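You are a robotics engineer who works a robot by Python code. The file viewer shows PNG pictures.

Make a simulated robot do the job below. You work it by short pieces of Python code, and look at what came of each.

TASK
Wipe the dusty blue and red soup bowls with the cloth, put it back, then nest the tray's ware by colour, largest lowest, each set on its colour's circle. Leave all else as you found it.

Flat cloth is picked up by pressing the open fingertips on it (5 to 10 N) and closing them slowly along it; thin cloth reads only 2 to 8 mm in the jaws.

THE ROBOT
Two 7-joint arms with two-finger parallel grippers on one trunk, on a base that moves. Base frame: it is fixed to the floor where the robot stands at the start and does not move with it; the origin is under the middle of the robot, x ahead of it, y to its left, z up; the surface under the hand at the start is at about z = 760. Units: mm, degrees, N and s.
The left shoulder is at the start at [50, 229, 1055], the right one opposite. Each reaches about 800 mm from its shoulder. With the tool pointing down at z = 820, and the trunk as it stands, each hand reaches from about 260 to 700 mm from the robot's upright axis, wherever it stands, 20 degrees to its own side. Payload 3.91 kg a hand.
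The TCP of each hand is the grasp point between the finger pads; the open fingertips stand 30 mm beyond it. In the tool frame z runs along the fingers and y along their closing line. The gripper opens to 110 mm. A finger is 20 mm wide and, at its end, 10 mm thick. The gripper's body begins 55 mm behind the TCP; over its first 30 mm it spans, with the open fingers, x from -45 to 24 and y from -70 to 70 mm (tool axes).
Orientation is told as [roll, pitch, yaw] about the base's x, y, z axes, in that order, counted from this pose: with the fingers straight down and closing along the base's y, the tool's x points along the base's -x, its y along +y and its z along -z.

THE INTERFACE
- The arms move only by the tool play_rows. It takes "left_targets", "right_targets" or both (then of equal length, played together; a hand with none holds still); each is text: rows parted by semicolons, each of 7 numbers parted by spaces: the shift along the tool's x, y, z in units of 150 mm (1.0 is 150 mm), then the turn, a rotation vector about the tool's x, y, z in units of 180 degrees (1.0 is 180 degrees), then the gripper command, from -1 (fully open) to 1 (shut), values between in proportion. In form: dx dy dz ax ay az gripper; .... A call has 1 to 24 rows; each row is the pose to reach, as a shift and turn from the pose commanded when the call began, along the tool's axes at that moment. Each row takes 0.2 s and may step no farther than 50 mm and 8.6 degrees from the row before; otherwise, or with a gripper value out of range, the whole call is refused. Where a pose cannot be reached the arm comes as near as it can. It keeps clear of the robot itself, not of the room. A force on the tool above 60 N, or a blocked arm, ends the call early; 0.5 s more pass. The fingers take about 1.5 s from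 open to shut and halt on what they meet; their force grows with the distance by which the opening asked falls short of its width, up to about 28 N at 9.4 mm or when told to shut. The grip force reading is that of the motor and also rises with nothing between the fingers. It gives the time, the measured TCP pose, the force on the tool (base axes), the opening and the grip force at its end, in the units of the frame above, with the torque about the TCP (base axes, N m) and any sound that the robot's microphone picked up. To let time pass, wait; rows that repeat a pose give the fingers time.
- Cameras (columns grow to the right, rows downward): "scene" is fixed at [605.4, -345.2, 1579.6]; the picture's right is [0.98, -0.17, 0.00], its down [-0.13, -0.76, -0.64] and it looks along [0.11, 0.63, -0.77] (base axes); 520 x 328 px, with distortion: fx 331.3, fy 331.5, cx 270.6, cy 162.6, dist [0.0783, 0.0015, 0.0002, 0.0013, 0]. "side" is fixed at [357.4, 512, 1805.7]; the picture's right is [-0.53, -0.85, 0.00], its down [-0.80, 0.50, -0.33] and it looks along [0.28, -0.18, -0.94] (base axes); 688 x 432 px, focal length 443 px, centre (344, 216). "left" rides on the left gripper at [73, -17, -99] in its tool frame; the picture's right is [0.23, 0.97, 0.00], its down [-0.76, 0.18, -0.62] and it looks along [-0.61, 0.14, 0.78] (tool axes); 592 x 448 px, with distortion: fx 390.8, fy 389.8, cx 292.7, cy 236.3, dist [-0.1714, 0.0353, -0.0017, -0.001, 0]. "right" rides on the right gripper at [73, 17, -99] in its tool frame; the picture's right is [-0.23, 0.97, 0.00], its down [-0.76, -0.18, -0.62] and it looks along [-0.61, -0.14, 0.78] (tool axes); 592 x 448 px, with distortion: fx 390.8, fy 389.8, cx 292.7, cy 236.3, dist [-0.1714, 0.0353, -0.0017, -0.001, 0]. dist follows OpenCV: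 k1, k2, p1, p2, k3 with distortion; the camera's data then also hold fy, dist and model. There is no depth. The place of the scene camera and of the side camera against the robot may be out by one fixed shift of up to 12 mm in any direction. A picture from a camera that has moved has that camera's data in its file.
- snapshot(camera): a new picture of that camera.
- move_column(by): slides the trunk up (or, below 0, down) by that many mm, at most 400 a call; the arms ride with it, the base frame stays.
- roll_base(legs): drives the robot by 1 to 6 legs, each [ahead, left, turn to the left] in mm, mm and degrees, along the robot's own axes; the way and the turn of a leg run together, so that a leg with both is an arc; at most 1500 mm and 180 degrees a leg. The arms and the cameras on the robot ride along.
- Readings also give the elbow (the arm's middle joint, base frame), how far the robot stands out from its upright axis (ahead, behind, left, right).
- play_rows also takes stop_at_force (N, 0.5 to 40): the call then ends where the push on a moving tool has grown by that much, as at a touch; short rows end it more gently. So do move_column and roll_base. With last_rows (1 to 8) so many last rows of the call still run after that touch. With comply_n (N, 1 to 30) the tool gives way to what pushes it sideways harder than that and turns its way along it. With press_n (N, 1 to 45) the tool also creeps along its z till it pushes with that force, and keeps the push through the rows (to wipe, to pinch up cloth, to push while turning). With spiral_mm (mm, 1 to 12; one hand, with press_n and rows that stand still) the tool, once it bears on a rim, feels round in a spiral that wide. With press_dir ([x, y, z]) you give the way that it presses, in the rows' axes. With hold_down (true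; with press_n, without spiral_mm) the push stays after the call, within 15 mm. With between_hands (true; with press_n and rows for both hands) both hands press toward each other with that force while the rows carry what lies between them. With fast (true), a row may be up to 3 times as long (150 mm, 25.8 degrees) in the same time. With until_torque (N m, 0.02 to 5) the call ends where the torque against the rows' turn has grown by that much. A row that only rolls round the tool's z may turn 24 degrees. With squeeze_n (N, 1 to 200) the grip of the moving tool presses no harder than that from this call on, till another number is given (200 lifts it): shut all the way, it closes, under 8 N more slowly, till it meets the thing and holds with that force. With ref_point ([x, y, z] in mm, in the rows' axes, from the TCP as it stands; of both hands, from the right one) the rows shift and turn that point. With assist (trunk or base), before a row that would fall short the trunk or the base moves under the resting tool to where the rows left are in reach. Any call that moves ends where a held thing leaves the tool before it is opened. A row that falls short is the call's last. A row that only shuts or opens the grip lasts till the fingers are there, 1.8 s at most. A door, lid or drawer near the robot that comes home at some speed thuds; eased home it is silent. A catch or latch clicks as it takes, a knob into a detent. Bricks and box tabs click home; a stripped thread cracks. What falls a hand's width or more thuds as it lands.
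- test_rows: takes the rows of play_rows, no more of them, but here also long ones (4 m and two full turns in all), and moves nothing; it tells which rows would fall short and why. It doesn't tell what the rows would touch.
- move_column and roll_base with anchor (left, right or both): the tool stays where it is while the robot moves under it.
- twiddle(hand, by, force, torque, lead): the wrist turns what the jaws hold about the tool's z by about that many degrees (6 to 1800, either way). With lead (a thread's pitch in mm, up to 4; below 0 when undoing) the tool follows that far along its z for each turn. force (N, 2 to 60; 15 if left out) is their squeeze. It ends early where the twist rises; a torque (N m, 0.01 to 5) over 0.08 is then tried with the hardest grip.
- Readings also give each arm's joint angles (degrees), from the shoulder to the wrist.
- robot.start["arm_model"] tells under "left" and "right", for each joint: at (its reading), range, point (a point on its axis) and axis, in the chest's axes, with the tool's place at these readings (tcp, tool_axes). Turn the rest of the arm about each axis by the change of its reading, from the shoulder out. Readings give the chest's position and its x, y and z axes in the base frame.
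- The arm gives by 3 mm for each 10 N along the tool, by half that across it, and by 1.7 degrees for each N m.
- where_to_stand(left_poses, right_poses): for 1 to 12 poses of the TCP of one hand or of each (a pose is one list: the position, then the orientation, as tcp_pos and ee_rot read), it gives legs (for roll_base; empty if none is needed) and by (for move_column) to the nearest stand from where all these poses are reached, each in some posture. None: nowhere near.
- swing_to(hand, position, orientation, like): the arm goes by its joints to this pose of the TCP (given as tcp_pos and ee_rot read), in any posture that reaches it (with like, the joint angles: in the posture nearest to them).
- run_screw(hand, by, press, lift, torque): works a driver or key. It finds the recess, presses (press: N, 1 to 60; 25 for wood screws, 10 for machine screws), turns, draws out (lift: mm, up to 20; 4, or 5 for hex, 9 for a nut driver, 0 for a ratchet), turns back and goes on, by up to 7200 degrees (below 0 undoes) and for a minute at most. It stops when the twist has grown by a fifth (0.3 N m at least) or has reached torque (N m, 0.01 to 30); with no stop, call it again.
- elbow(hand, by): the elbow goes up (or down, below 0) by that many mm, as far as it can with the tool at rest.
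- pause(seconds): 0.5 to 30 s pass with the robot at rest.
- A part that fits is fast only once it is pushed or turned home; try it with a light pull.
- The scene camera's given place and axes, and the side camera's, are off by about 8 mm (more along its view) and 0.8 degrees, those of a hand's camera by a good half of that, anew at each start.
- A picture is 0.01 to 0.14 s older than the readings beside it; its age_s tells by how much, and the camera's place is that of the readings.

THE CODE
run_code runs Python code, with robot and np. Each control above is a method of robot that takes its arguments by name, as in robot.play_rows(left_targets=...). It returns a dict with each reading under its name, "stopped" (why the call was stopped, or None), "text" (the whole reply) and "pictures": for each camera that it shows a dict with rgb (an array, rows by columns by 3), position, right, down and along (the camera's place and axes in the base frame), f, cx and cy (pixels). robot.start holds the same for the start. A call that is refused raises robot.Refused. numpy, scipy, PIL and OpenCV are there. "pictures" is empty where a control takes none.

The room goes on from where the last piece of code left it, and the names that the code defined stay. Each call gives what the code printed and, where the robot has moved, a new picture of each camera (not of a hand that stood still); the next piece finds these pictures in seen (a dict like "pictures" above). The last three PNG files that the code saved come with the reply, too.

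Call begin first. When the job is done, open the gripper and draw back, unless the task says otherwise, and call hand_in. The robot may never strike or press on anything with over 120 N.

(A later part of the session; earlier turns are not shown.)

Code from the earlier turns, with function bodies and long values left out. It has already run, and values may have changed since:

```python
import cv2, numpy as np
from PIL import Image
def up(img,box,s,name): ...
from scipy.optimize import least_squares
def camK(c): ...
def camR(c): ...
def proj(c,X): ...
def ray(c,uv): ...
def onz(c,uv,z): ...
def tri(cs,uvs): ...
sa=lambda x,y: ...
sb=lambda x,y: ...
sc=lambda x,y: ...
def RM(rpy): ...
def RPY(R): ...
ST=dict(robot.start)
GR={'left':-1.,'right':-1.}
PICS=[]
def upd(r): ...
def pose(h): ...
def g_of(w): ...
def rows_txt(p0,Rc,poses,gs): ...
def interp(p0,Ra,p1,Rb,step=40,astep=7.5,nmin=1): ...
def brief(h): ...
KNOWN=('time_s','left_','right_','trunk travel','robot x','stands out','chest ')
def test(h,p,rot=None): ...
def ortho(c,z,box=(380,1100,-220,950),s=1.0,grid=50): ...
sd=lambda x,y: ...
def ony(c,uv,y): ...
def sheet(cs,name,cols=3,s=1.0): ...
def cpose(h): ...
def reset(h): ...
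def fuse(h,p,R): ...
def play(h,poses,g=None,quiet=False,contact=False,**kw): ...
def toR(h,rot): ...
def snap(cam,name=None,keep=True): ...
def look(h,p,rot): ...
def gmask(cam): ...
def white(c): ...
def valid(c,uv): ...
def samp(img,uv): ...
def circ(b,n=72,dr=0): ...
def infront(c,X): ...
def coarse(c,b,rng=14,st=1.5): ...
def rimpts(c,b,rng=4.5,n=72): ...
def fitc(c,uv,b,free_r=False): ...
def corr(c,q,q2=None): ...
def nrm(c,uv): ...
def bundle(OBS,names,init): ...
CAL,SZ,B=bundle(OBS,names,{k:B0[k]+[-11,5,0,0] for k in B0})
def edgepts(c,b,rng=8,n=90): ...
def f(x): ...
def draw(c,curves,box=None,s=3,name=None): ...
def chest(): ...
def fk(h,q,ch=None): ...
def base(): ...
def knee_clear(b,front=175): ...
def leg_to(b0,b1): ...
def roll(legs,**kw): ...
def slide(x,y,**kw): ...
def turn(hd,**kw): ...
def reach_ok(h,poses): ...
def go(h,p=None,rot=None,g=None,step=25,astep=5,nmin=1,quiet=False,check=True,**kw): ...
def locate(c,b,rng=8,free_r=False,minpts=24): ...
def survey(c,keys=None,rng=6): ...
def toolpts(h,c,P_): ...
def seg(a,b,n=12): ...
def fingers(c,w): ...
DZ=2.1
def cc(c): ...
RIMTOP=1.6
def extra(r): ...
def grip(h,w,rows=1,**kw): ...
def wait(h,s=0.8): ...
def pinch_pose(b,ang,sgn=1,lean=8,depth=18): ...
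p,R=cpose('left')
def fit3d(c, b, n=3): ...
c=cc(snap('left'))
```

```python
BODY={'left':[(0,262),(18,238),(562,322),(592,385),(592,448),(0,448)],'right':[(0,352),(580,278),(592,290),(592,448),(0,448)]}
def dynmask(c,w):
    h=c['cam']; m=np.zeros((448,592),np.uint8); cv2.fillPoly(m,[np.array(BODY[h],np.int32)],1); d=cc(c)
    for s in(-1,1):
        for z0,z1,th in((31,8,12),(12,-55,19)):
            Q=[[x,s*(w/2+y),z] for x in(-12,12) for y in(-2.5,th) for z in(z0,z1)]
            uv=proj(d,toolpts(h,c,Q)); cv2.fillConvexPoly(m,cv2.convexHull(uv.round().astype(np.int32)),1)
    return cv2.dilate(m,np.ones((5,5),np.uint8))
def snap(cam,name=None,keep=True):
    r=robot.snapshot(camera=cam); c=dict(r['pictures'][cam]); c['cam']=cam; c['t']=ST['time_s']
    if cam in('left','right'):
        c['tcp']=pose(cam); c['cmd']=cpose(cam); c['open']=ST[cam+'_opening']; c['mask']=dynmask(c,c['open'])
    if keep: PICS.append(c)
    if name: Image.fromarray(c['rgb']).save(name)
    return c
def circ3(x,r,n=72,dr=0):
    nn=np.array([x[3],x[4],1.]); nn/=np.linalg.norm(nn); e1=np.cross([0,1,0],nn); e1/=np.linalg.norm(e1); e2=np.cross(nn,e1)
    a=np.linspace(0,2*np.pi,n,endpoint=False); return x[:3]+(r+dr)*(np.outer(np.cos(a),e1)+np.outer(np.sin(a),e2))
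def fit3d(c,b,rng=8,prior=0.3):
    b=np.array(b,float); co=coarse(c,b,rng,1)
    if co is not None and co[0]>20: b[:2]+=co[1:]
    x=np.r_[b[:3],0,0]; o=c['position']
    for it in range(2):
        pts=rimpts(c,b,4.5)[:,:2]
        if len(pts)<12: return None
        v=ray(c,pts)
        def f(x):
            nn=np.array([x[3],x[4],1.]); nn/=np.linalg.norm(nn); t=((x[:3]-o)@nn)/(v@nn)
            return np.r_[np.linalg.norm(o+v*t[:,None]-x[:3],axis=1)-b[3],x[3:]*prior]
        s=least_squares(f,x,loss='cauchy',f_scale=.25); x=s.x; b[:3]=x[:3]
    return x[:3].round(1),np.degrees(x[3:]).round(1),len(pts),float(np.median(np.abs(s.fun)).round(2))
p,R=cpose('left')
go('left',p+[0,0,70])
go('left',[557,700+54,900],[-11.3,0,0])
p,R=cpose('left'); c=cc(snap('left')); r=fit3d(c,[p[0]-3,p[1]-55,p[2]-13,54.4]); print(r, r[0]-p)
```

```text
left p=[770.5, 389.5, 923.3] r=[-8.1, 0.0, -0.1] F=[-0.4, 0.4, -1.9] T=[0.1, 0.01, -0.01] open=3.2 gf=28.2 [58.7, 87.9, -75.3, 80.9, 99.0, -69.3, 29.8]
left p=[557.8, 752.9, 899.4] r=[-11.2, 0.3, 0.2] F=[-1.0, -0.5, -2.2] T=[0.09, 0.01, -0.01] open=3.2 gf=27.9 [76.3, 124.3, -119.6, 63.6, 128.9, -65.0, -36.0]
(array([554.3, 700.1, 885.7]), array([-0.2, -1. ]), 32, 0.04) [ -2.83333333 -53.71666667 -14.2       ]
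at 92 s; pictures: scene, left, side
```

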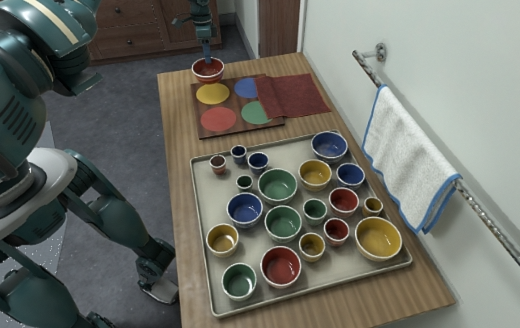

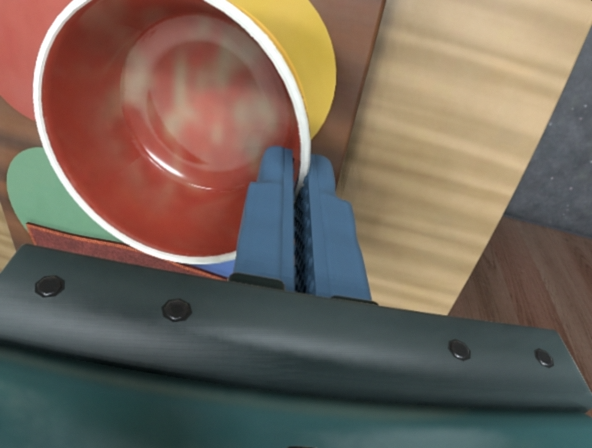

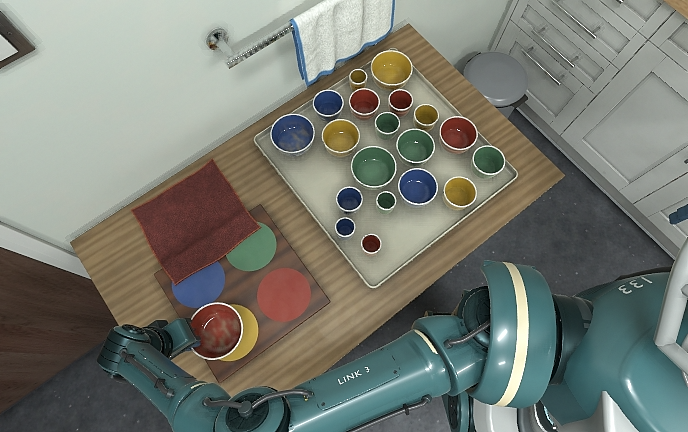

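```python
go('left',[562,753,850],[-12.2,0,0],step=15)
go('left',[562,753,830],step=1,stop_at_force=2.5)
wait('left'); c=cc(snap('left')); p,R=cpose('left'); print(fit3d(c,[p[0]-3,p[1]-54,p[2]-14,54.4]))
```

```text
left p=[562.5, 753.3, 850.5] r=[-12.0, 0.1, 0.2] F=[0.4, 0.3, -2.7] T=[0.12, 0.01, -0.03] open=3.2 gf=28.3 [87.9, 120.1, -132.1, 56.2, 130.3, -62.8, -39.5]
  ! stopped in row 15 (left hand): the force on the tool changed by as much as was asked; the commanded pose now lies on the row's line, as far along as the tool got []
left p=[561.7, 752.5, 839.4] r=[-12.0, 0.1, 0.2] F=[0.6, -0.1, -0.9] T=[0.12, -0.02, -0.02] open=3.2 gf=27.4 [90.9, 119.6, -135.2, 54.9, 130.3, -62.2, -40.0]
rest left p=[561.8, 752.9, 838.6] r=[-12.1, 0.1, 0.3] F=[-0.4, 0.6, -0.8] T=[0.06, 0.01, 0.04] open=3.2 gf=28.2
(array([559. , 698.9, 825.3]), array([-0.5,  0.4]), 32, 0.03)
at 97 s; pictures: scene, left, side
```

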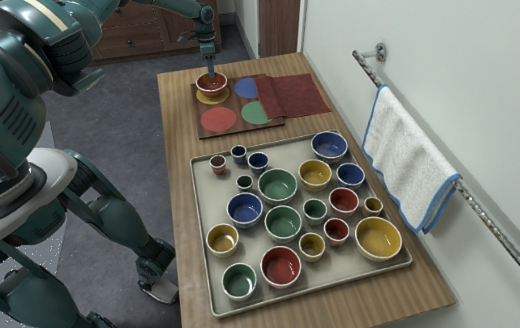

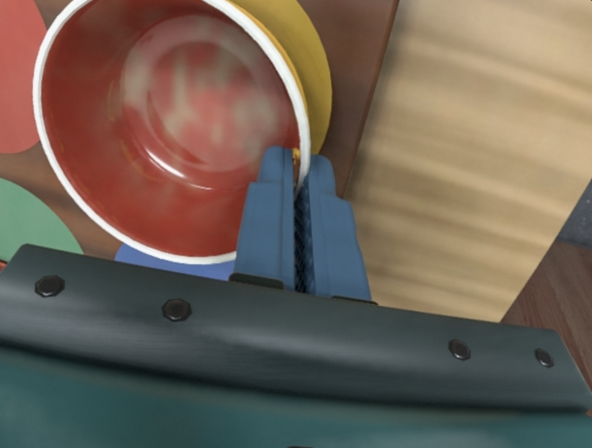

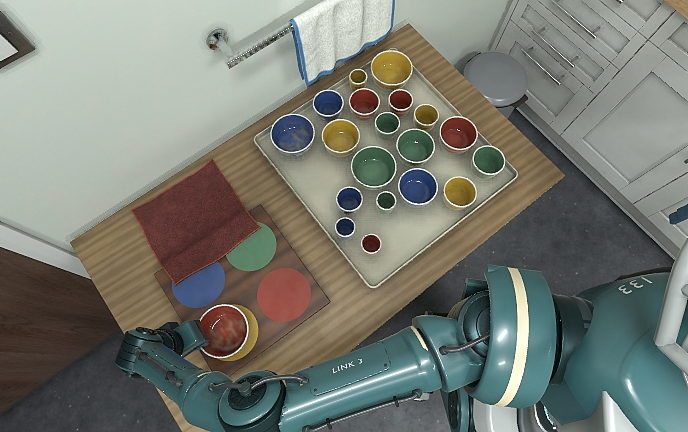

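```python
def back(h,d,**kw):
    p,R=cpose(h); return go(h,p-R[:,2]*d,**kw)
grip('left',28); back('left',45,step=10)
go('left',[570,700,940],[0,0,0])
c=cc(snap('left')); r=locate(c,[559,699,825,54.4],6,True); print(r); B['R5']=np.array([*r[0][:2],825,54.4]) if r else np.array([559,699,825,54.4])
p,R=pinch_pose(B['B5']+[0,0.6,0,0],140,lean=12); print(p,RPY(R))
go('left',[720,450,930],[0,0,30])
go('left',p-R[:,2]*50,R)
c=snap('left'); survey(c,['B5'])
go('left',p,step=4,stop_at_force=3)
```

```text
grip left p=[561.7, 753.0, 838.6] r=[-12.1, 0.1, 0.3] F=[-0.4, 0.9, 0.6] T=[-0.02, 0.04, 0.0] open=28.4 gf=0.0
left p=[562.8, 761.8, 882.4] r=[-12.1, 0.1, 0.2] F=[-0.4, -1.2, -0.3] T=[0.01, 0.01, -0.02] open=28.4 gf=0.1 [83.0, 121.8, -124.8, 57.0, 129.4, -66.6, -39.0]
left p=[570.5, 700.5, 939.7] r=[-0.1, -0.2, -0.1] F=[0.8, 0.3, 0.2] T=[0.0, 0.01, -0.02] open=28.4 gf=0.0 [58.9, 130.2, -104.2, 89.0, 115.3, -53.9, -12.8]
(array([558.29020353, 699.30842557,  54.6029803 ]), 39, 0.05024014460830603)
[856.95510931 365.19359653 829.23777121] [-12.   0.  50.]
left p=[719.5, 449.3, 930.1] r=[-0.1, -0.1, 29.9] F=[0.8, 0.7, 0.0] T=[0.01, -0.03, 0.01] open=28.4 gf=0.0 [42.7, 100.5, -66.8, 93.8, 96.7, -65.9, 63.3]
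left p=[847.7, 372.1, 877.2] r=[-11.9, 0.0, 50.1] F=[-0.1, -0.5, 0.1] T=[0.0, -0.02, 0.0] open=28.4 gf=0.0 [47.7, 73.4, -60.0, 62.0, 88.4, -63.5, 74.7]
  B5 [0.9 1.8] dr 0.36 39 0.15
left p=[856.1, 364.2, 829.8] r=[-12.0, -0.1, 50.1] F=[0.3, 0.2, 0.0] T=[0.02, -0.03, 0.03] open=28.4 gf=0.0 [45.8, 66.4, -60.1, 52.5, 88.0, -59.6, 70.5]
at 109 s; pictures: scene, left, side
```

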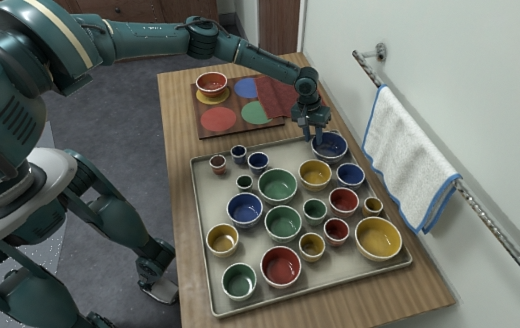

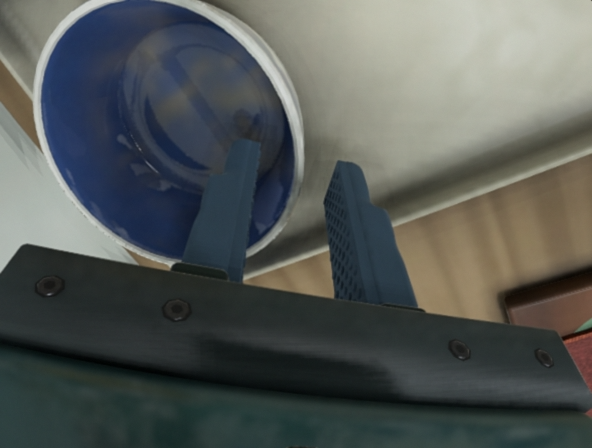

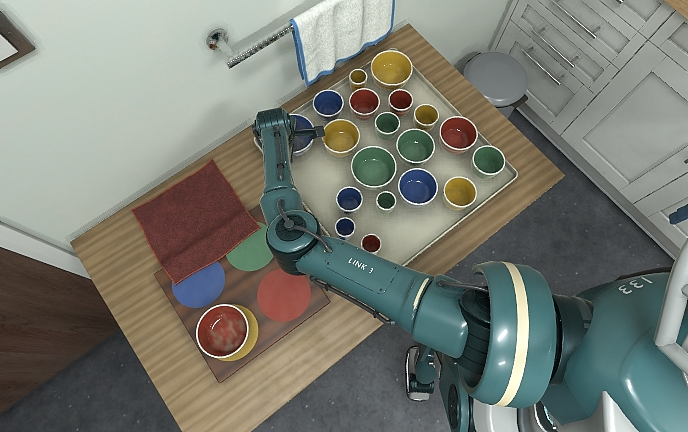

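```python
grip('left',0); wait('left')
p,R=cpose('left')
go('left',p+[-5,0,20],step=5); wait('left')
go('left',p+[-40,10,75],step=15)
def held(h,guess_tool,r):
    p,R=cpose(h); c=cc(snap(h)); g=p+R@np.asarray(guess_tool,float)
    f=fit3d(c,[*g,r]); 
    if f is None: print('no fit'); return None
    pm,Rm=pose(h); t=Rm.T@(f[0]-pm); print('held',f,'in tool',t.round(1)); return t,f
go('left',[572,584,905],[-12,0,0])
hb=held('left',[2,-50,25],54.4)
```

```text
grip left p=[855.3, 364.5, 829.6] r=[-11.9, -0.1, 50.1] F=[0.4, 0.3, -0.2] T=[-0.01, 0.03, 0.01] open=2.4 gf=27.8
rest left p=[855.3, 364.5, 829.6] r=[-11.9, -0.1, 50.1] F=[-0.1, -0.7, -0.4] T=[0.02, 0.05, -0.02] open=2.4 gf=28.1
left p=[850.7, 365.6, 848.6] r=[-11.9, 0.4, 49.9] F=[0.7, 0.4, -1.8] T=[0.09, 0.05, -0.01] open=2.4 gf=27.9 [46.0, 69.3, -59.5, 57.2, 88.0, -61.3, 72.8]
rest left p=[850.9, 365.9, 848.4] r=[-11.9, 0.4, 49.9] F=[0.5, 0.7, -1.6] T=[0.08, 0.12, 0.01] open=2.4 gf=27.3
left p=[815.8, 373.5, 905.2] r=[-12.1, 0.3, 50.0] F=[0.6, 0.1, -2.1] T=[0.03, 0.04, 0.01] open=2.4 gf=28.4 [43.9, 81.6, -58.1, 75.3, 89.9, -63.3, 80.9]
left p=[572.3, 585.3, 906.5] r=[-12.3, -0.3, -0.1] F=[-0.1, 0.1, -1.9] T=[0.11, -0.01, -0.02] open=2.4 gf=28.5 [51.4, 126.4, -102.8, 101.9, 126.8, -43.8, -8.8]
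held (array([572.6, 529.5, 893.9]), array([-0.2,  0.8]), 31, 0.04) in tool [ -0.3 -51.8  24.2]
at 117 s; pictures: scene, left, side
```

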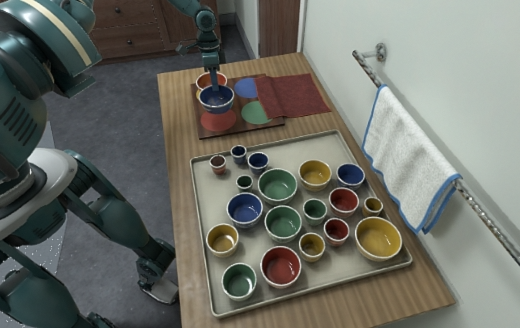

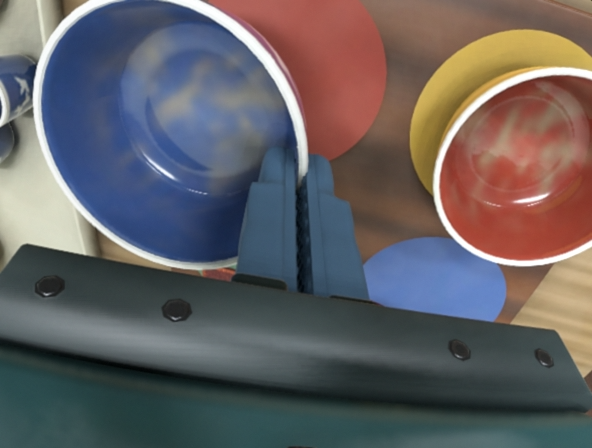

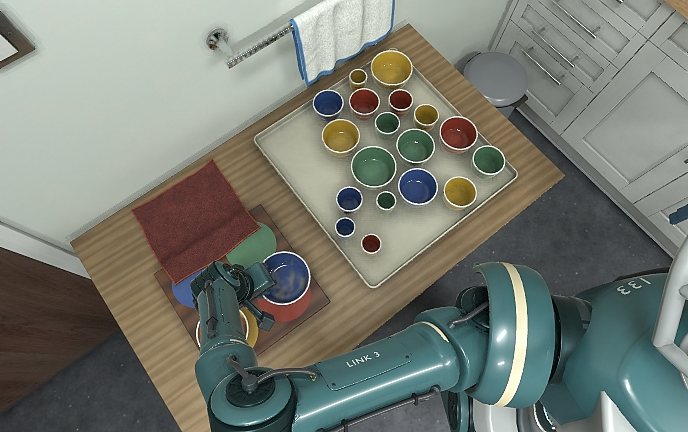

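```python
go('left',[572,589,846],[-11.6,0,0],step=15)
go('left',[572,589,830],step=1,stop_at_force=2.5)
wait('left'); hb=held('left',hb[0],54.4)
grip('left',28); back('left',45,step=10)
go('left',[590,560,930],[0,0,0],g=-1)
DUST={}
c=look('left',[600,545,900],[0,8,0]); DUST['B0']=c; r=locate(cc(c),[572,534,825,54.4],6,True); print(r); B['B5']=np.array([*r[0][:2],825,54.4])
go('left',[600,620,930],[0,0,0])
c=look('left',[586,709,900],[0,8,0]); DUST['R0']=c; print(locate(cc(c),B['R5'],6,True))
sheet([DUST['B0']['rgb'][0:300,100:500],DUST['R0']['rgb'][0:300,100:500]],'a.png',2,2)
```

```text
left p=[572.6, 589.0, 846.4] r=[-11.7, 0.0, -0.1] F=[0.1, -0.3, -2.2] T=[0.12, -0.02, 0.02] open=2.4 gf=28.4 [55.6, 118.5, -113.4, 96.2, 128.1, -36.8, -11.9]
  ! stopped in row 10 (left hand): the force on the tool changed by as much as was asked; the commanded pose now lies on the row's line, as far along as the tool got []
left p=[571.4, 589.3, 838.5] r=[-11.7, 0.0, -0.1] F=[-0.2, 0.6, -1.6] T=[0.13, 0.02, 0.01] open=2.4 gf=28.1 [56.3, 117.4, -115.0, 95.3, 128.6, -36.0, -12.5]
rest left p=[571.5, 589.4, 838.5] r=[-11.7, 0.0, -0.1] F=[0.5, -1.3, -2.3] T=[0.11, 0.01, -0.07] open=2.4 gf=28.5
held (array([572.6, 535.8, 825.2]), array([-0.1,  0.3]), 31, 0.03) in tool [ -1.2 -49.8  23.9]
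grip left p=[571.3, 589.3, 839.2] r=[-11.7, 0.0, -0.1] F=[-0.5, 0.6, 1.4] T=[0.03, -0.02, 0.05] open=28.4 gf=0.0
left p=[570.6, 599.2, 883.0] r=[-11.7, 0.0, -0.1] F=[0.4, 0.0, -0.5] T=[-0.01, 0.01, 0.0] open=28.4 gf=0.1 [54.0, 123.6, -108.0, 97.8, 127.7, -42.2, -12.0]
left p=[590.9, 559.4, 931.0] r=[0.5, 0.1, -0.1] F=[-0.2, -0.1, -0.4] T=[-0.01, 0.0, -0.02] open=105.2 gf=0.0 [35.1, 126.5, -86.1, 111.1, 110.0, -41.4, 16.3]
left p=[600.3, 544.7, 899.8] r=[-0.3, 8.0, -0.1] F=[0.4, 0.3, -0.7] T=[-0.02, 0.01, 0.0] open=109.6 gf=0.0
(array([572.04754631, 535.0055229 ,  54.36019962]), 50, 0.04873002179836096)
left p=[599.4, 617.7, 926.9] r=[-0.1, -0.1, 0.0] F=[-0.1, -0.6, -0.2] T=[0.02, -0.01, 0.0] open=109.6 gf=0.1 [40.1, 125.3, -92.9, 99.6, 118.2, -43.9, 1.1]
left p=[585.4, 708.7, 899.7] r=[-0.1, 8.0, 0.1] F=[-0.3, 0.1, 0.4] T=[0.02, 0.0, 0.01] open=109.6 gf=0.0
(array([559.15742775, 697.74656007,  54.56845631]), 49, 0.03754813609773261)
at 129 s; pictures: scene, left, side, a.png
```

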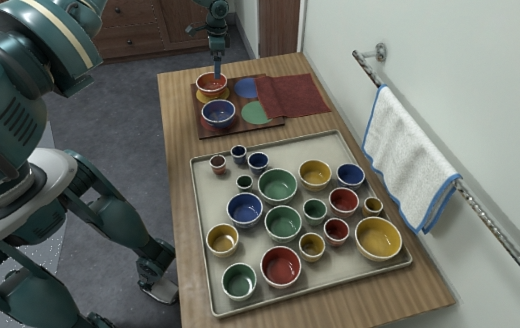

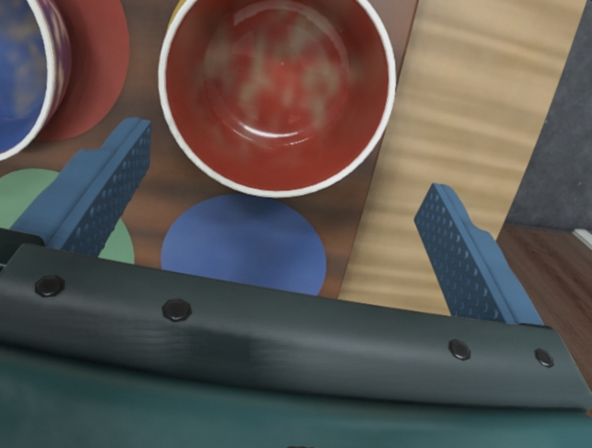

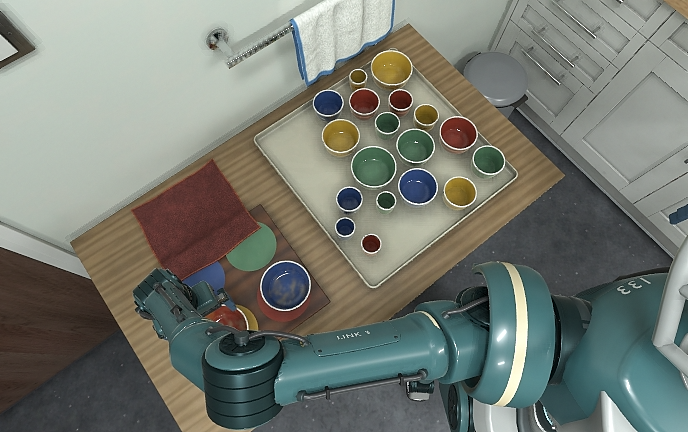

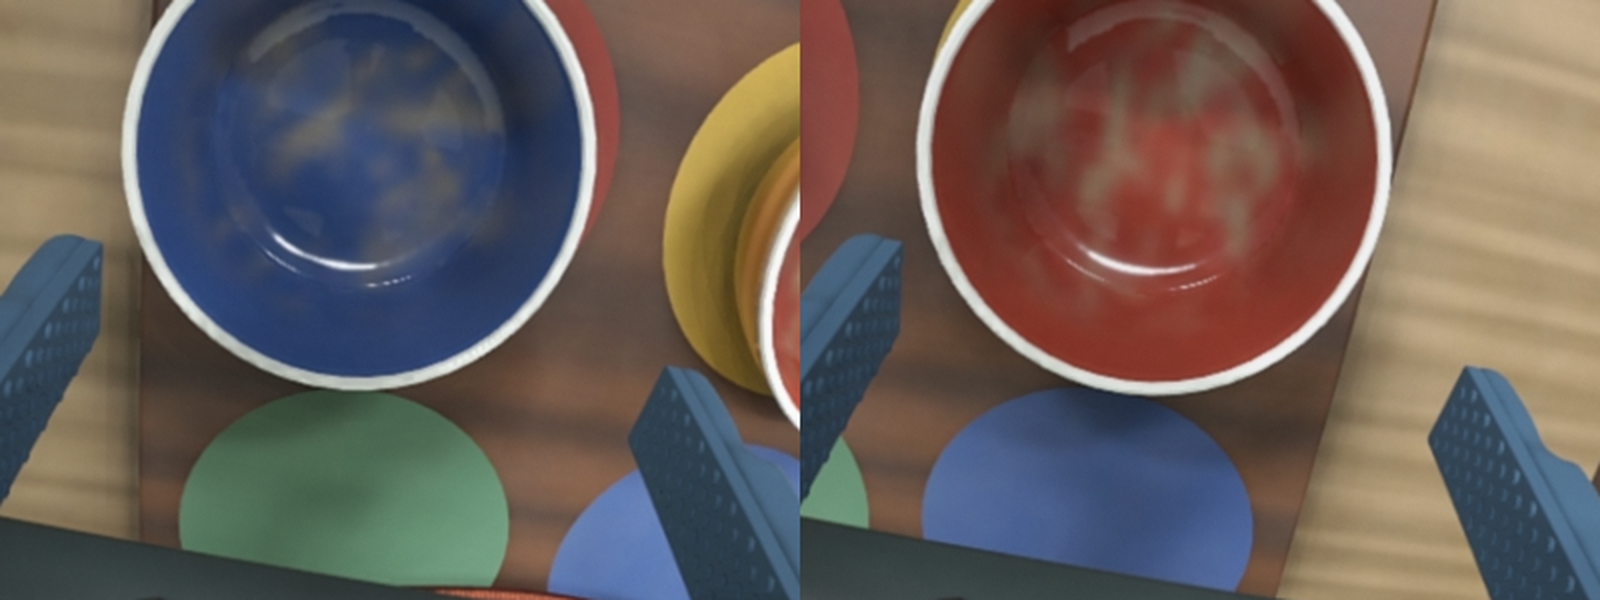

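```python
go('left',[600,480,1000],[0,0,-10])
slide(60,200); slide(45,520); turn(-55); slide(92,525)
print(brief('left'),brief('right'))
print(test('left',[848,642,795],[0,0,4]))
```

```text
left p=[601.7, 480.2, 1000.4] r=[0.4, 0.0, -9.9] F=[-1.0, 0.1, -0.4] T=[0.0, -0.04, 0.0] open=109.6 gf=0.1 [33.1, 130.3, -67.0, 120.4, 110.1, -53.5, 20.7]
base [ 59.9 200.2 -39.6] [63.6, 201.0, -39.5] knee clear 100.0 None [] [59.9, 200.2, 1202.6]
base [ 47.  519.8 -39.7] [45.0, 517.7, -39.6] knee clear 84.0 None [] [47.0, 519.8, 1203.2]
base [ 47.2 520.3 -55.2] [46.0, 520.4, -55.3] knee clear 92.0 None [] [47.2, 520.3, 1203.2]
base [ 92.8 525.3 -55.2] [91.9, 522.7, -55.2] knee clear 46.0 None [] [92.8, 525.3, 1203.6]
left p=[641.4, 673.0, 999.2] r=[0.1, 0.1, -25.3] F=[-0.1, 0.5, -0.2] T=[0.0, 0.03, -0.01] open=109.6 gf=0.0 right p=[74.1, 97.8, 1001.0] r=[-0.2, -0.1, -55.2] F=[0.0, -1.0, -0.6] T=[-0.02, -0.02, -0.03] open=109.8 gf=0.0
every row is in reach
at 138 s; pictures: scene, right, left, side
```

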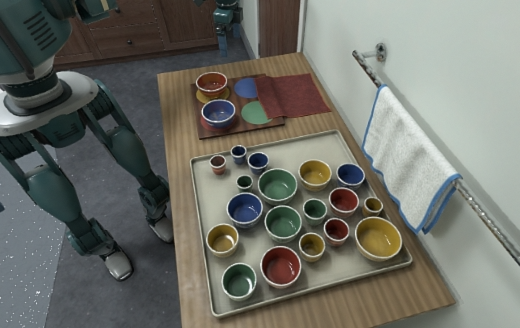

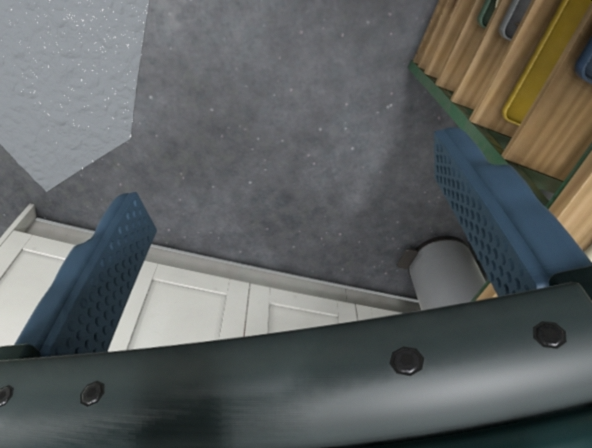

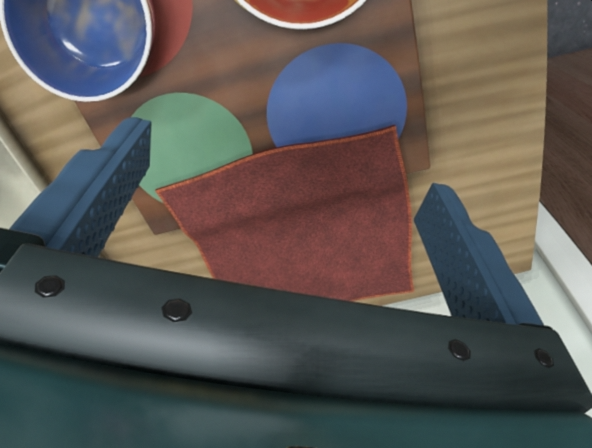

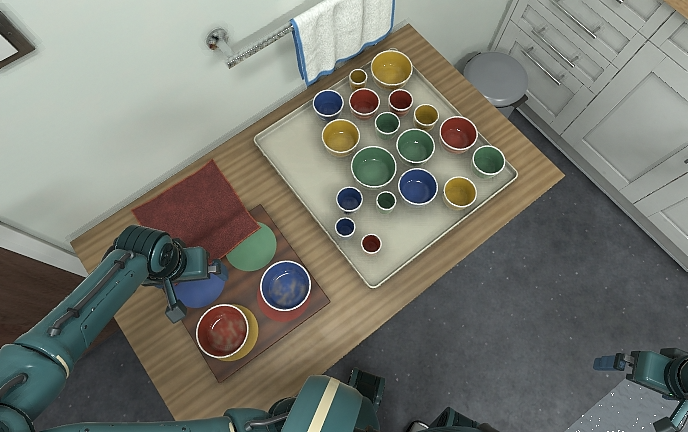

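```python
CLOTH0=snap('side')
go('left',[780,642,930],[0,0,4],g=g_of(80))
snap('left','a.png')
go('left',[848,642,815],step=15)
go('left',[848,642,786],step=1.5,stop_at_force=3)
wait('left')
```

```text
left p=[779.2, 642.8, 931.6] r=[-0.2, -0.1, 4.0] F=[-0.4, 0.9, 0.3] T=[-0.02, -0.01, -0.01] open=80.2 gf=0.0 [23.0, 101.9, -52.3, 84.4, 105.4, -62.9, 42.3]
left p=[848.1, 641.6, 814.0] r=[0.2, 0.0, 3.8] F=[-0.1, 0.2, -0.2] T=[0.0, -0.01, 0.0] open=80.2 gf=0.1 [29.6, 73.0, -48.0, 46.9, 90.5, -67.5, 26.7]
  ! stopped in row 18 (left hand): the force on the tool changed by as much as was asked; the commanded pose now lies on the row's line, as far along as the tool got []
left p=[848.8, 642.1, 793.3] r=[0.2, -0.2, 4.1] F=[0.0, -0.4, 0.2] T=[-0.03, -0.02, 0.0] open=80.2 gf=0.0 [30.2, 69.5, -48.0, 41.8, 89.5, -66.3, 24.3]
rest left p=[848.8, 642.0, 793.3] r=[0.2, -0.2, 4.1] F=[0.2, 0.5, 1.2] T=[0.01, -0.01, 0.01] open=80.2 gf=0.1
at 148 s; pictures: scene, left, side, a.png
```

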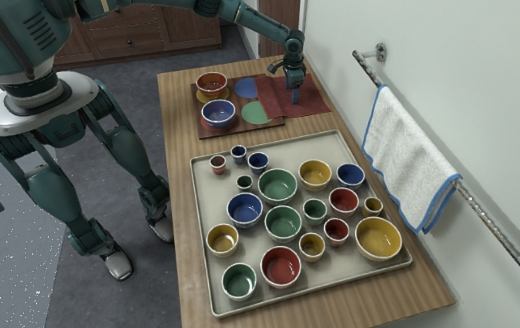

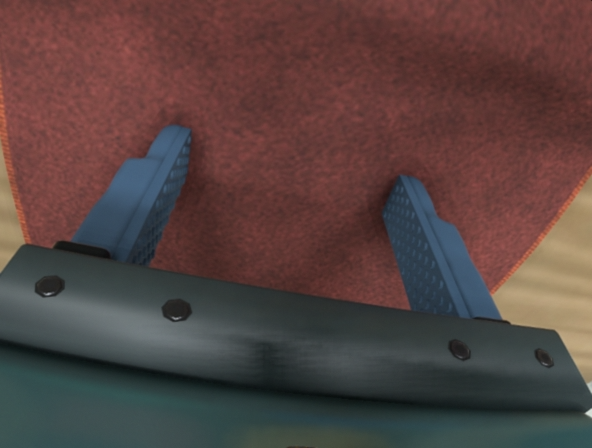

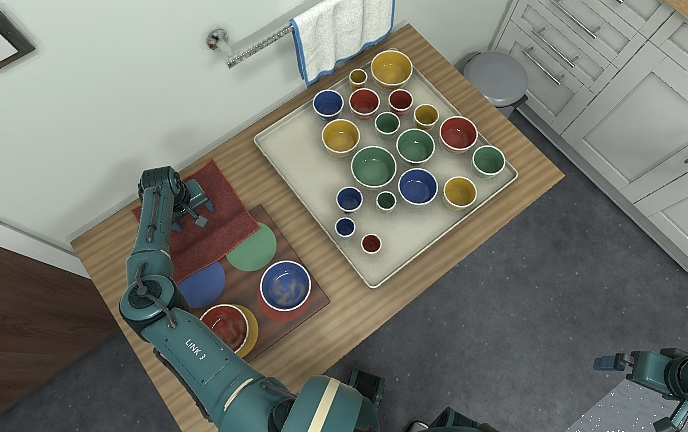

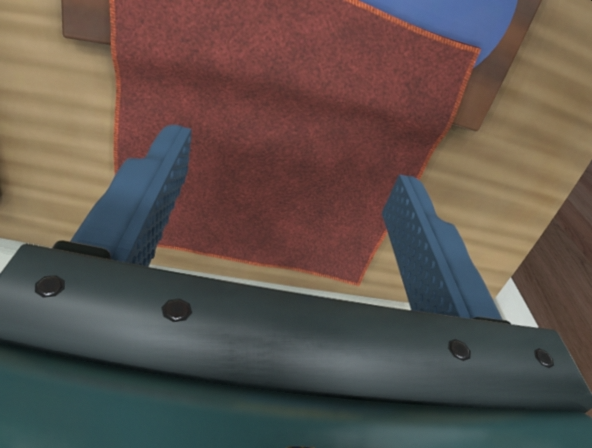

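```python
def raw(h,rows,**kw):
    txt='; '.join(' '.join('%.5f'%x for x in r) for r in rows)
    r=upd(robot.play_rows(**{h+'_targets':txt},**kw)); GR[h]=rows[-1][6]; reset(h)
    print(r['stopped'],extra(r),brief(h)); return r
g0=g_of(80)
rows=[[0]*6+[g0]]*4+[[0]*6+[g] for g in np.linspace(g0,1,17)[1:]]+[[0]*6+[1]]*3
raw('left',rows,press_n=7)
wait('left')
```

```text
None [] left p=[848.4, 642.4, 793.2] r=[-0.3, -0.4, 4.2] F=[-0.2, 0.4, 7.0] T=[0.01, -0.04, 0.0] open=6.7 gf=3.4
rest left p=[848.4, 642.4, 793.2] r=[-0.3, -0.4, 4.2] F=[0.8, 0.0, 6.4] T=[-0.01, 0.02, 0.03] open=6.7 gf=3.2
at 159 s; pictures: scene, left, side
```

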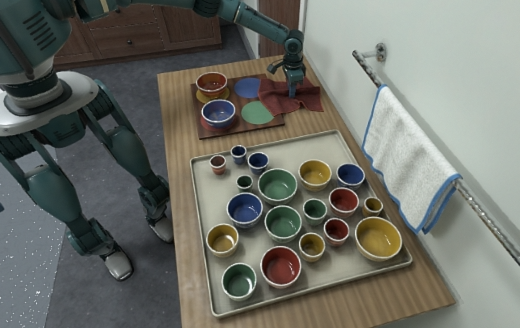

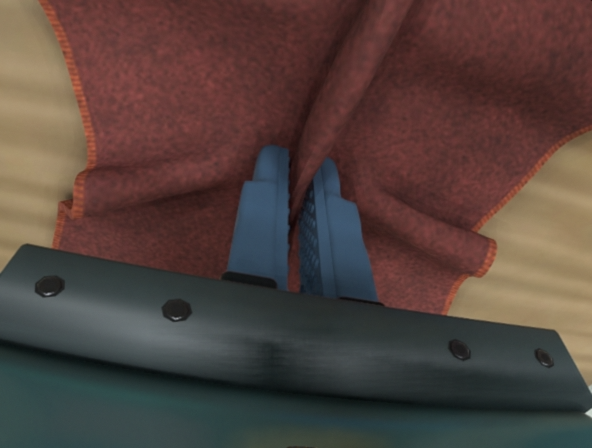

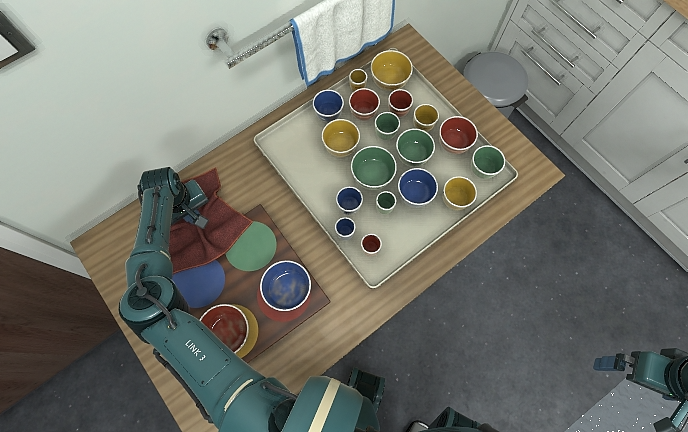

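```python
raw('left',[[0]*6+[1]]*5)
p,R=cpose('left')
go('left',p+[0,0,30],step=4); wait('left')
```

```text
None [] left p=[848.4, 642.4, 793.2] r=[-0.3, -0.4, 4.2] F=[0.4, 0.3, 6.4] T=[0.01, -0.01, -0.01] open=6.7 gf=3.5
left p=[848.2, 641.1, 818.8] r=[-0.2, 0.1, 4.1] F=[-0.7, -0.2, 0.6] T=[-0.01, 0.01, 0.03] open=4.0 gf=28.3 [29.2, 73.4, -46.6, 47.2, 90.4, -68.3, 26.7]
rest left p=[848.1, 641.2, 818.7] r=[-0.2, 0.1, 4.1] F=[0.6, 0.2, -0.3] T=[-0.06, 0.01, 0.01] open=4.0 gf=28.2
at 163 s; pictures: scene, left, side
```

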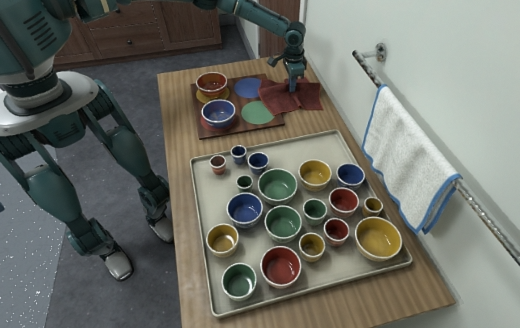

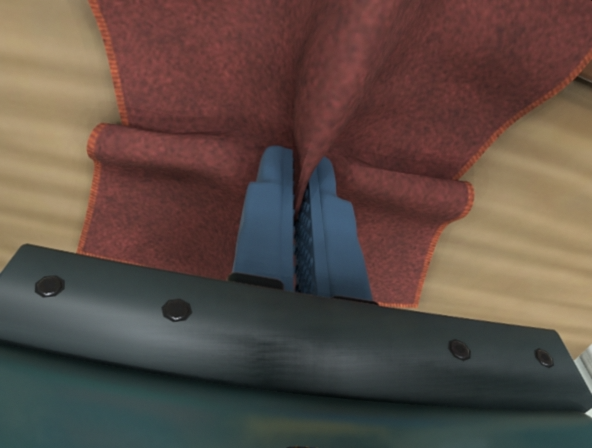

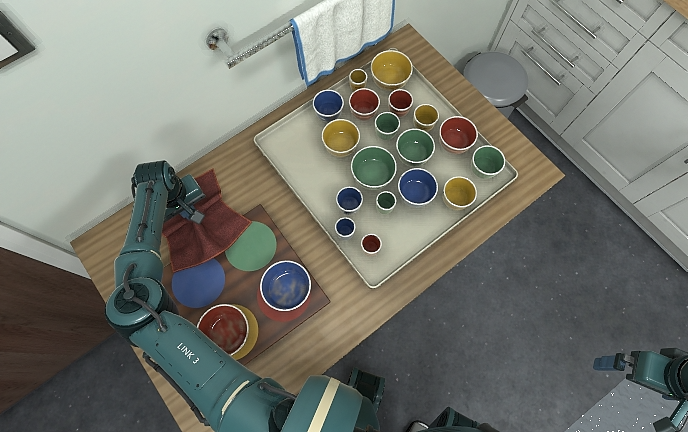

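```python
reset('left')
go('left',[840,642,900],step=12)
go('left',[790,642,1000],step=15); wait('left')
s=snap('scene'); up(s['rgb'],(200,0,380,150),6,'a.png')
```

```text
left p=[839.6, 642.6, 900.8] r=[-0.2, 0.1, 4.2] F=[-0.1, -0.5, -0.3] T=[-0.01, -0.01, 0.0] open=4.0 gf=28.3 [27.8, 85.2, -44.2, 61.6, 94.3, -73.6, 33.1]
left p=[791.5, 643.4, 1000.1] r=[-0.2, 0.1, 4.2] F=[-0.7, -0.4, 0.8] T=[-0.03, -0.02, -0.01] open=4.0 gf=27.9 [27.8, 104.6, -46.4, 83.0, 105.8, -74.3, 41.1]
rest left p=[790.1, 641.8, 999.5] r=[-0.2, 0.1, 4.1] F=[0.8, 0.2, 0.0] T=[-0.01, 0.0, 0.02] open=4.0 gf=27.8
at 167 s; pictures: scene, left, side, a.png
```

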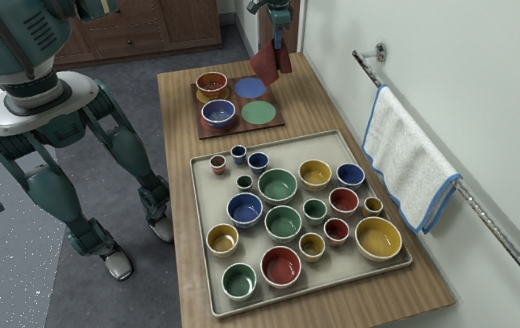

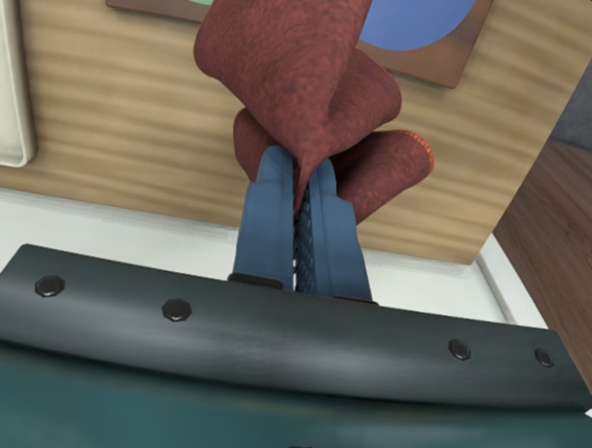

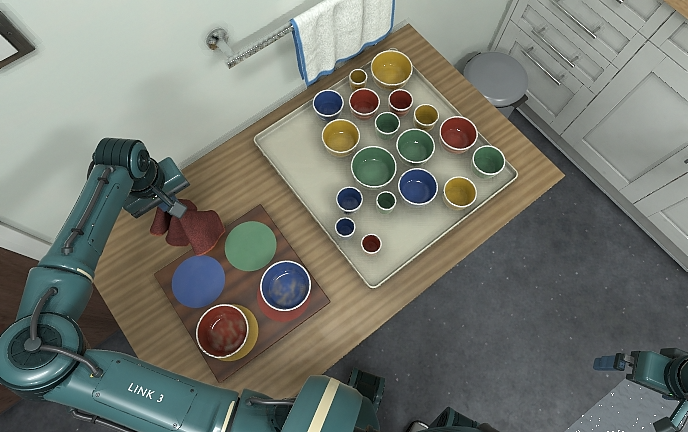

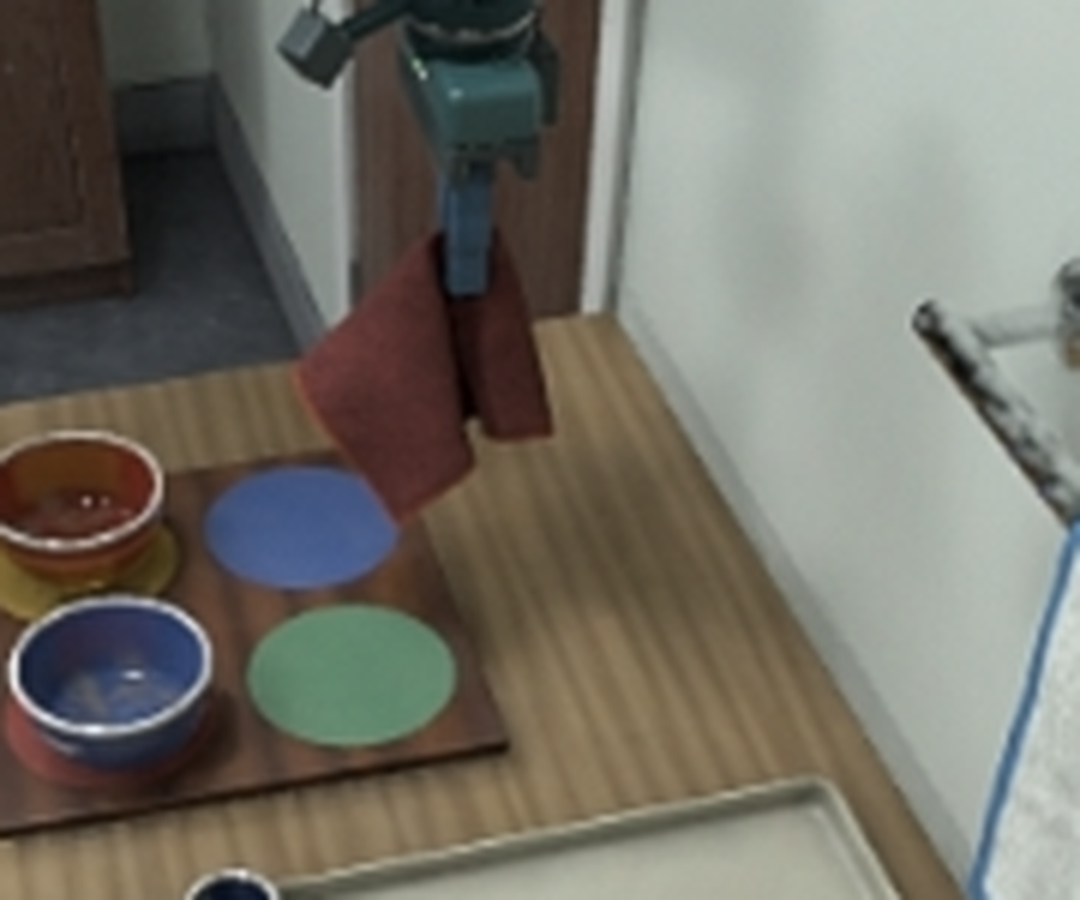

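```python
go('left',[570,640,1010],step=20)
slide(60,560,anchor='left'); turn(5,anchor='left'); slide(132,590,anchor='left')
print(brief('left'),ST['left_joint angles']); print(brief('right'),ST['right_joint angles'])
```

```text
left p=[568.5, 639.2, 1008.6] r=[-0.2, 0.1, 4.1] F=[0.4, -0.3, -0.2] T=[-0.07, -0.02, 0.01] open=4.0 gf=28.3 [36.2, 135.2, -65.2, 136.8, 104.5, -52.9, 64.4]
base [ 60.8 557.7 -55.2] [61.8, 560.5, -55.3] knee clear 75.0 None [] [60.8, 557.7, 1202.6]
base [ 60.3 557.9 -44.2] [59.3, 560.9, -44.3] knee clear 68.0 None ['cut short: leg 1'] [60.3, 557.9, 1202.6]
base [ 83.5 568.4 -44.2] [83.2, 568.6, -44.3] knee clear 44.0 stopped in leg 1: the robot was blocked (the scanner: something stands in the base's way); the commanded pose is now the measured one ['stops so far: 1'] [83.5, 568.4, 1204.1]
left p=[569.9, 636.8, 1007.8] r=[-0.3, 0.3, 4.0] F=[-0.2, 0.4, -0.2] T=[-0.04, 0.0, 0.02] open=4.0 gf=28.2 [20.2, 102.7, -27.8, 129.1, 95.2, -76.8, 81.5]
right p=[146.9, 145.7, 1000.9] r=[-0.3, -0.1, -44.3] F=[0.0, 0.0, 0.3] T=[-0.01, -0.01, 0.01] open=109.8 gf=0.0 [94.3, 69.2, -97.3, 130.5, -91.2, 86.6, -118.6]
at 181 s; pictures: scene, right, left, side
```

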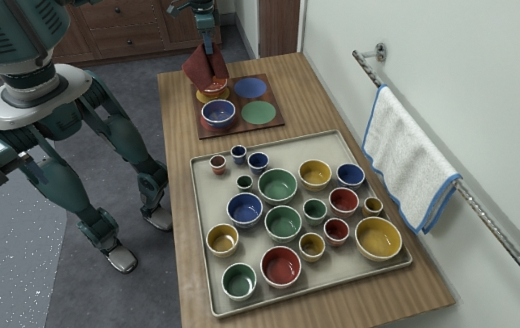

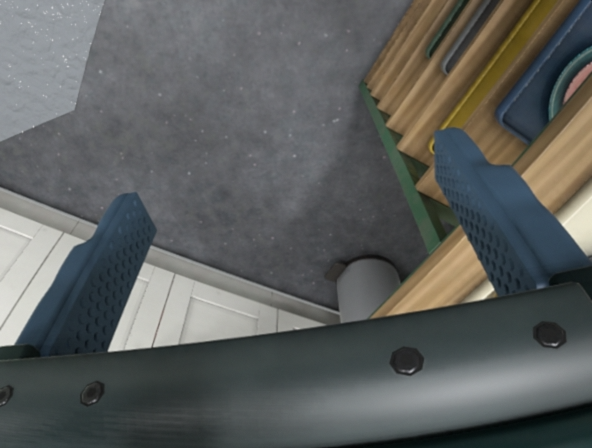

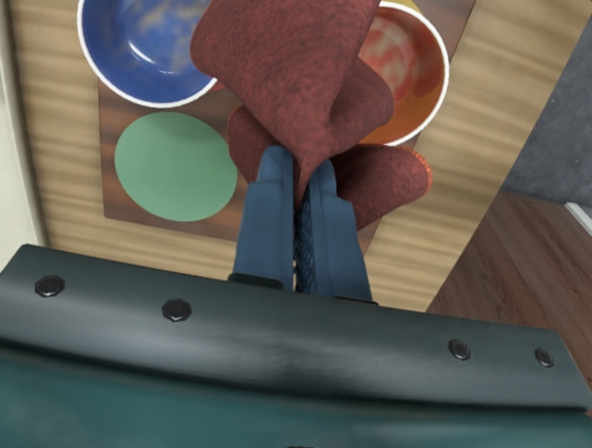

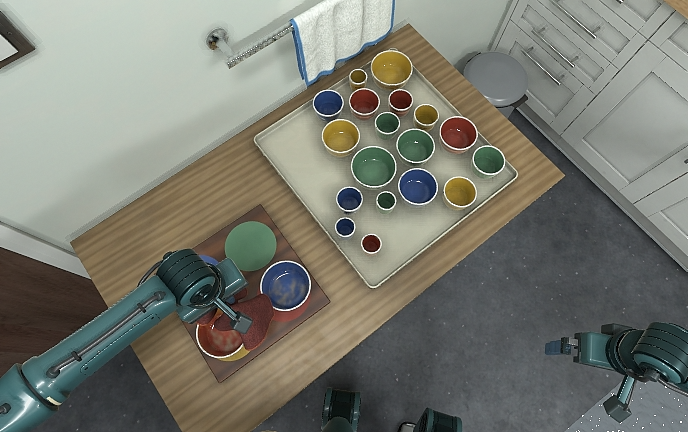

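```python
def roll(legs,**kw):
    r=upd(robot.roll_base(legs=legs,**kw)); reset('left'); reset('right')
    print('base',base().round(1),'knee clear',knee_clear(base()).round(0),r['stopped'],extra(r),ST['chest position'][2])
    if r['stopped'] or any('cut short' in e for e in extra(r)): raise RuntimeError('base move ended early')
    return r
def slide(x,y,**kw):
    k=knee_clear(np.array([x,y,base()[2]])); assert k>=47,k
    return roll([leg_to(base(),[x,y])],**kw)
def turn(hd,**kw):
    b=base(); k=min(knee_clear(np.array([b[0],b[1],a])) for a in np.linspace(b[2],hd,20)[1:]); assert k>=55,k
    return roll([[0,0,float(hd-b[2])]],**kw)
slide(45,575); turn(5); slide(130,590)
print(brief('left'),ST['left_joint angles']); print(brief('right'),ST['right_joint angles'])
```

```text
base [ 44.8 575.3 -44.2] knee clear 82.0 None ['stops so far: 1'] 1203.2
base [ 45.3 575.4   5. ] knee clear 157.0 None ['stops so far: 1'] 1203.2
base [ 83.1 581.5   5. ] knee clear 118.0 stopped in leg 1: the robot was blocked (the scanner: something stands in the base's way); the commanded pose is now the measured one ['stops so far: 2'] 1202.0
Traceback (most recent call last):
  File "code33", line 13, in <module>
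    slide(45,575); turn(5); slide(130,590)
                            ~~~~~^^^^^^^^^
  File "code33", line 9, in slide
    return roll([leg_to(base(),[x,y])],**kw)
  File "code33", line 5, in roll
    if r['stopped'] or any('cut short' in e for e in extra(r)): raise RuntimeError('base move ended early')
                                                                ^^^^^^^^^^^^^^^^^^^^^^^^^^^^^^^^^^^^^^^^^^^
RuntimeError: base move ended early
at 188 s; pictures: scene, right, left, side
```

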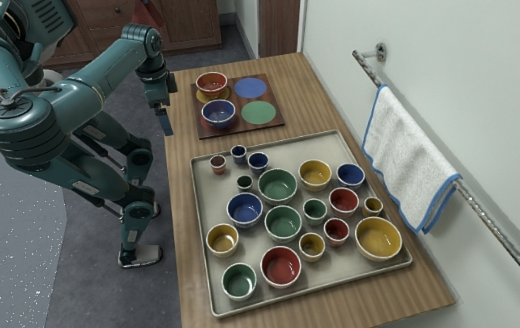

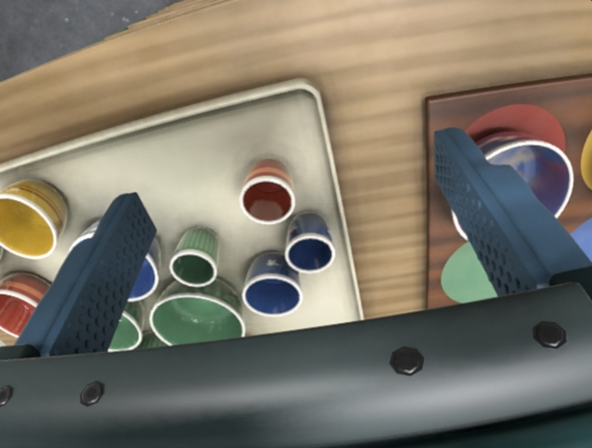

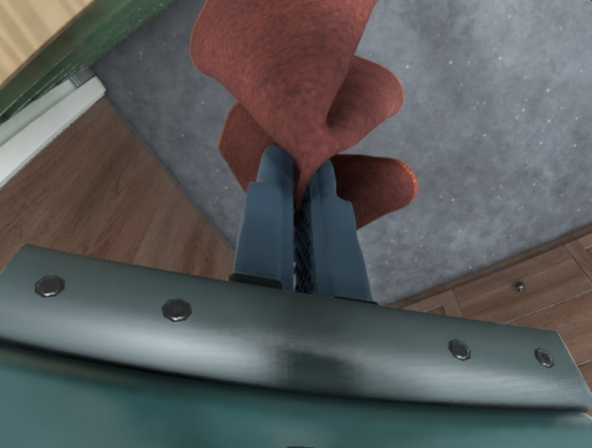

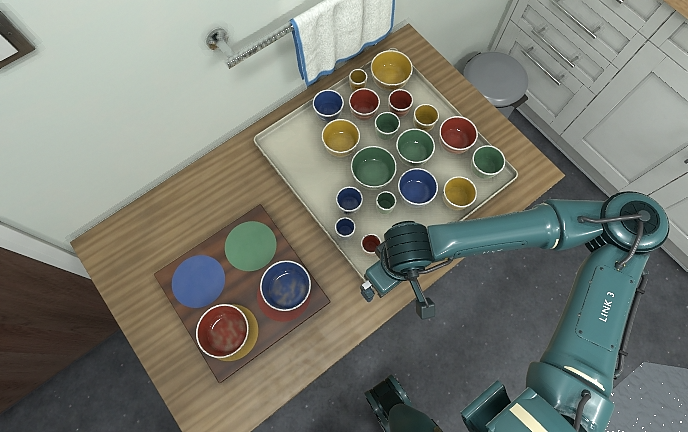

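```python
def edge_d(x,y): return 430-0.09*y-x
def slide(x,y,**kw):
    k=knee_clear(np.array([x,y,base()[2]])); assert k>=47 and edge_d(x,y)>=299,(k,edge_d(x,y))
    return roll([leg_to(base(),[x,y])],**kw)
def extra(r):
    return [l for l in r['text'].split('\n') if l.strip() and not l.startswith(KNOWN) and 'joints allow a turn' not in l and l!=r['stopped'] and not l.startswith('stops so far')]
slide(80,530)
go('right',[450,330,960],[0,-10,40])
go('left',[480,720,1010],[0,0,10])
go('left',[580,535,990],[0,0,4]); wait('left')
s=snap('scene'); up(s['rgb'],(130,0,310,150),6,'a.png')
```

```text
base [ 79.6 529.6   4.8] knee clear 126.0 None [] 1203.8
right p=[451.4, 328.4, 960.2] r=[0.0, -10.1, 39.7] F=[0.3, 0.3, -0.2] T=[-0.01, 0.01, -0.01] open=109.8 gf=0.0 [87.1, 68.7, -99.4, 132.5, -104.1, 73.0, -149.2]
left p=[480.4, 719.2, 1011.2] r=[0.2, -0.1, 9.9] F=[-0.5, 0.9, 0.3] T=[-0.01, 0.01, 0.08] open=4.0 gf=27.5 [72.2, 40.8, -68.8, 112.4, 80.7, -103.7, 73.1]
left p=[578.9, 533.7, 989.2] r=[0.2, -0.2, 4.1] F=[-0.3, 0.0, 0.0] T=[-0.01, 0.02, 0.08] open=4.0 gf=27.5 [79.7, 2.6, -78.2, 70.0, 76.1, -97.0, 64.8]
rest left p=[578.8, 533.9, 989.2] r=[0.2, 0.0, 4.2] F=[0.0, 0.2, -1.2] T=[-0.01, 0.01, 0.11] open=4.0 gf=27.6
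at 201 s; pictures: scene, right, left, side, a.png
```

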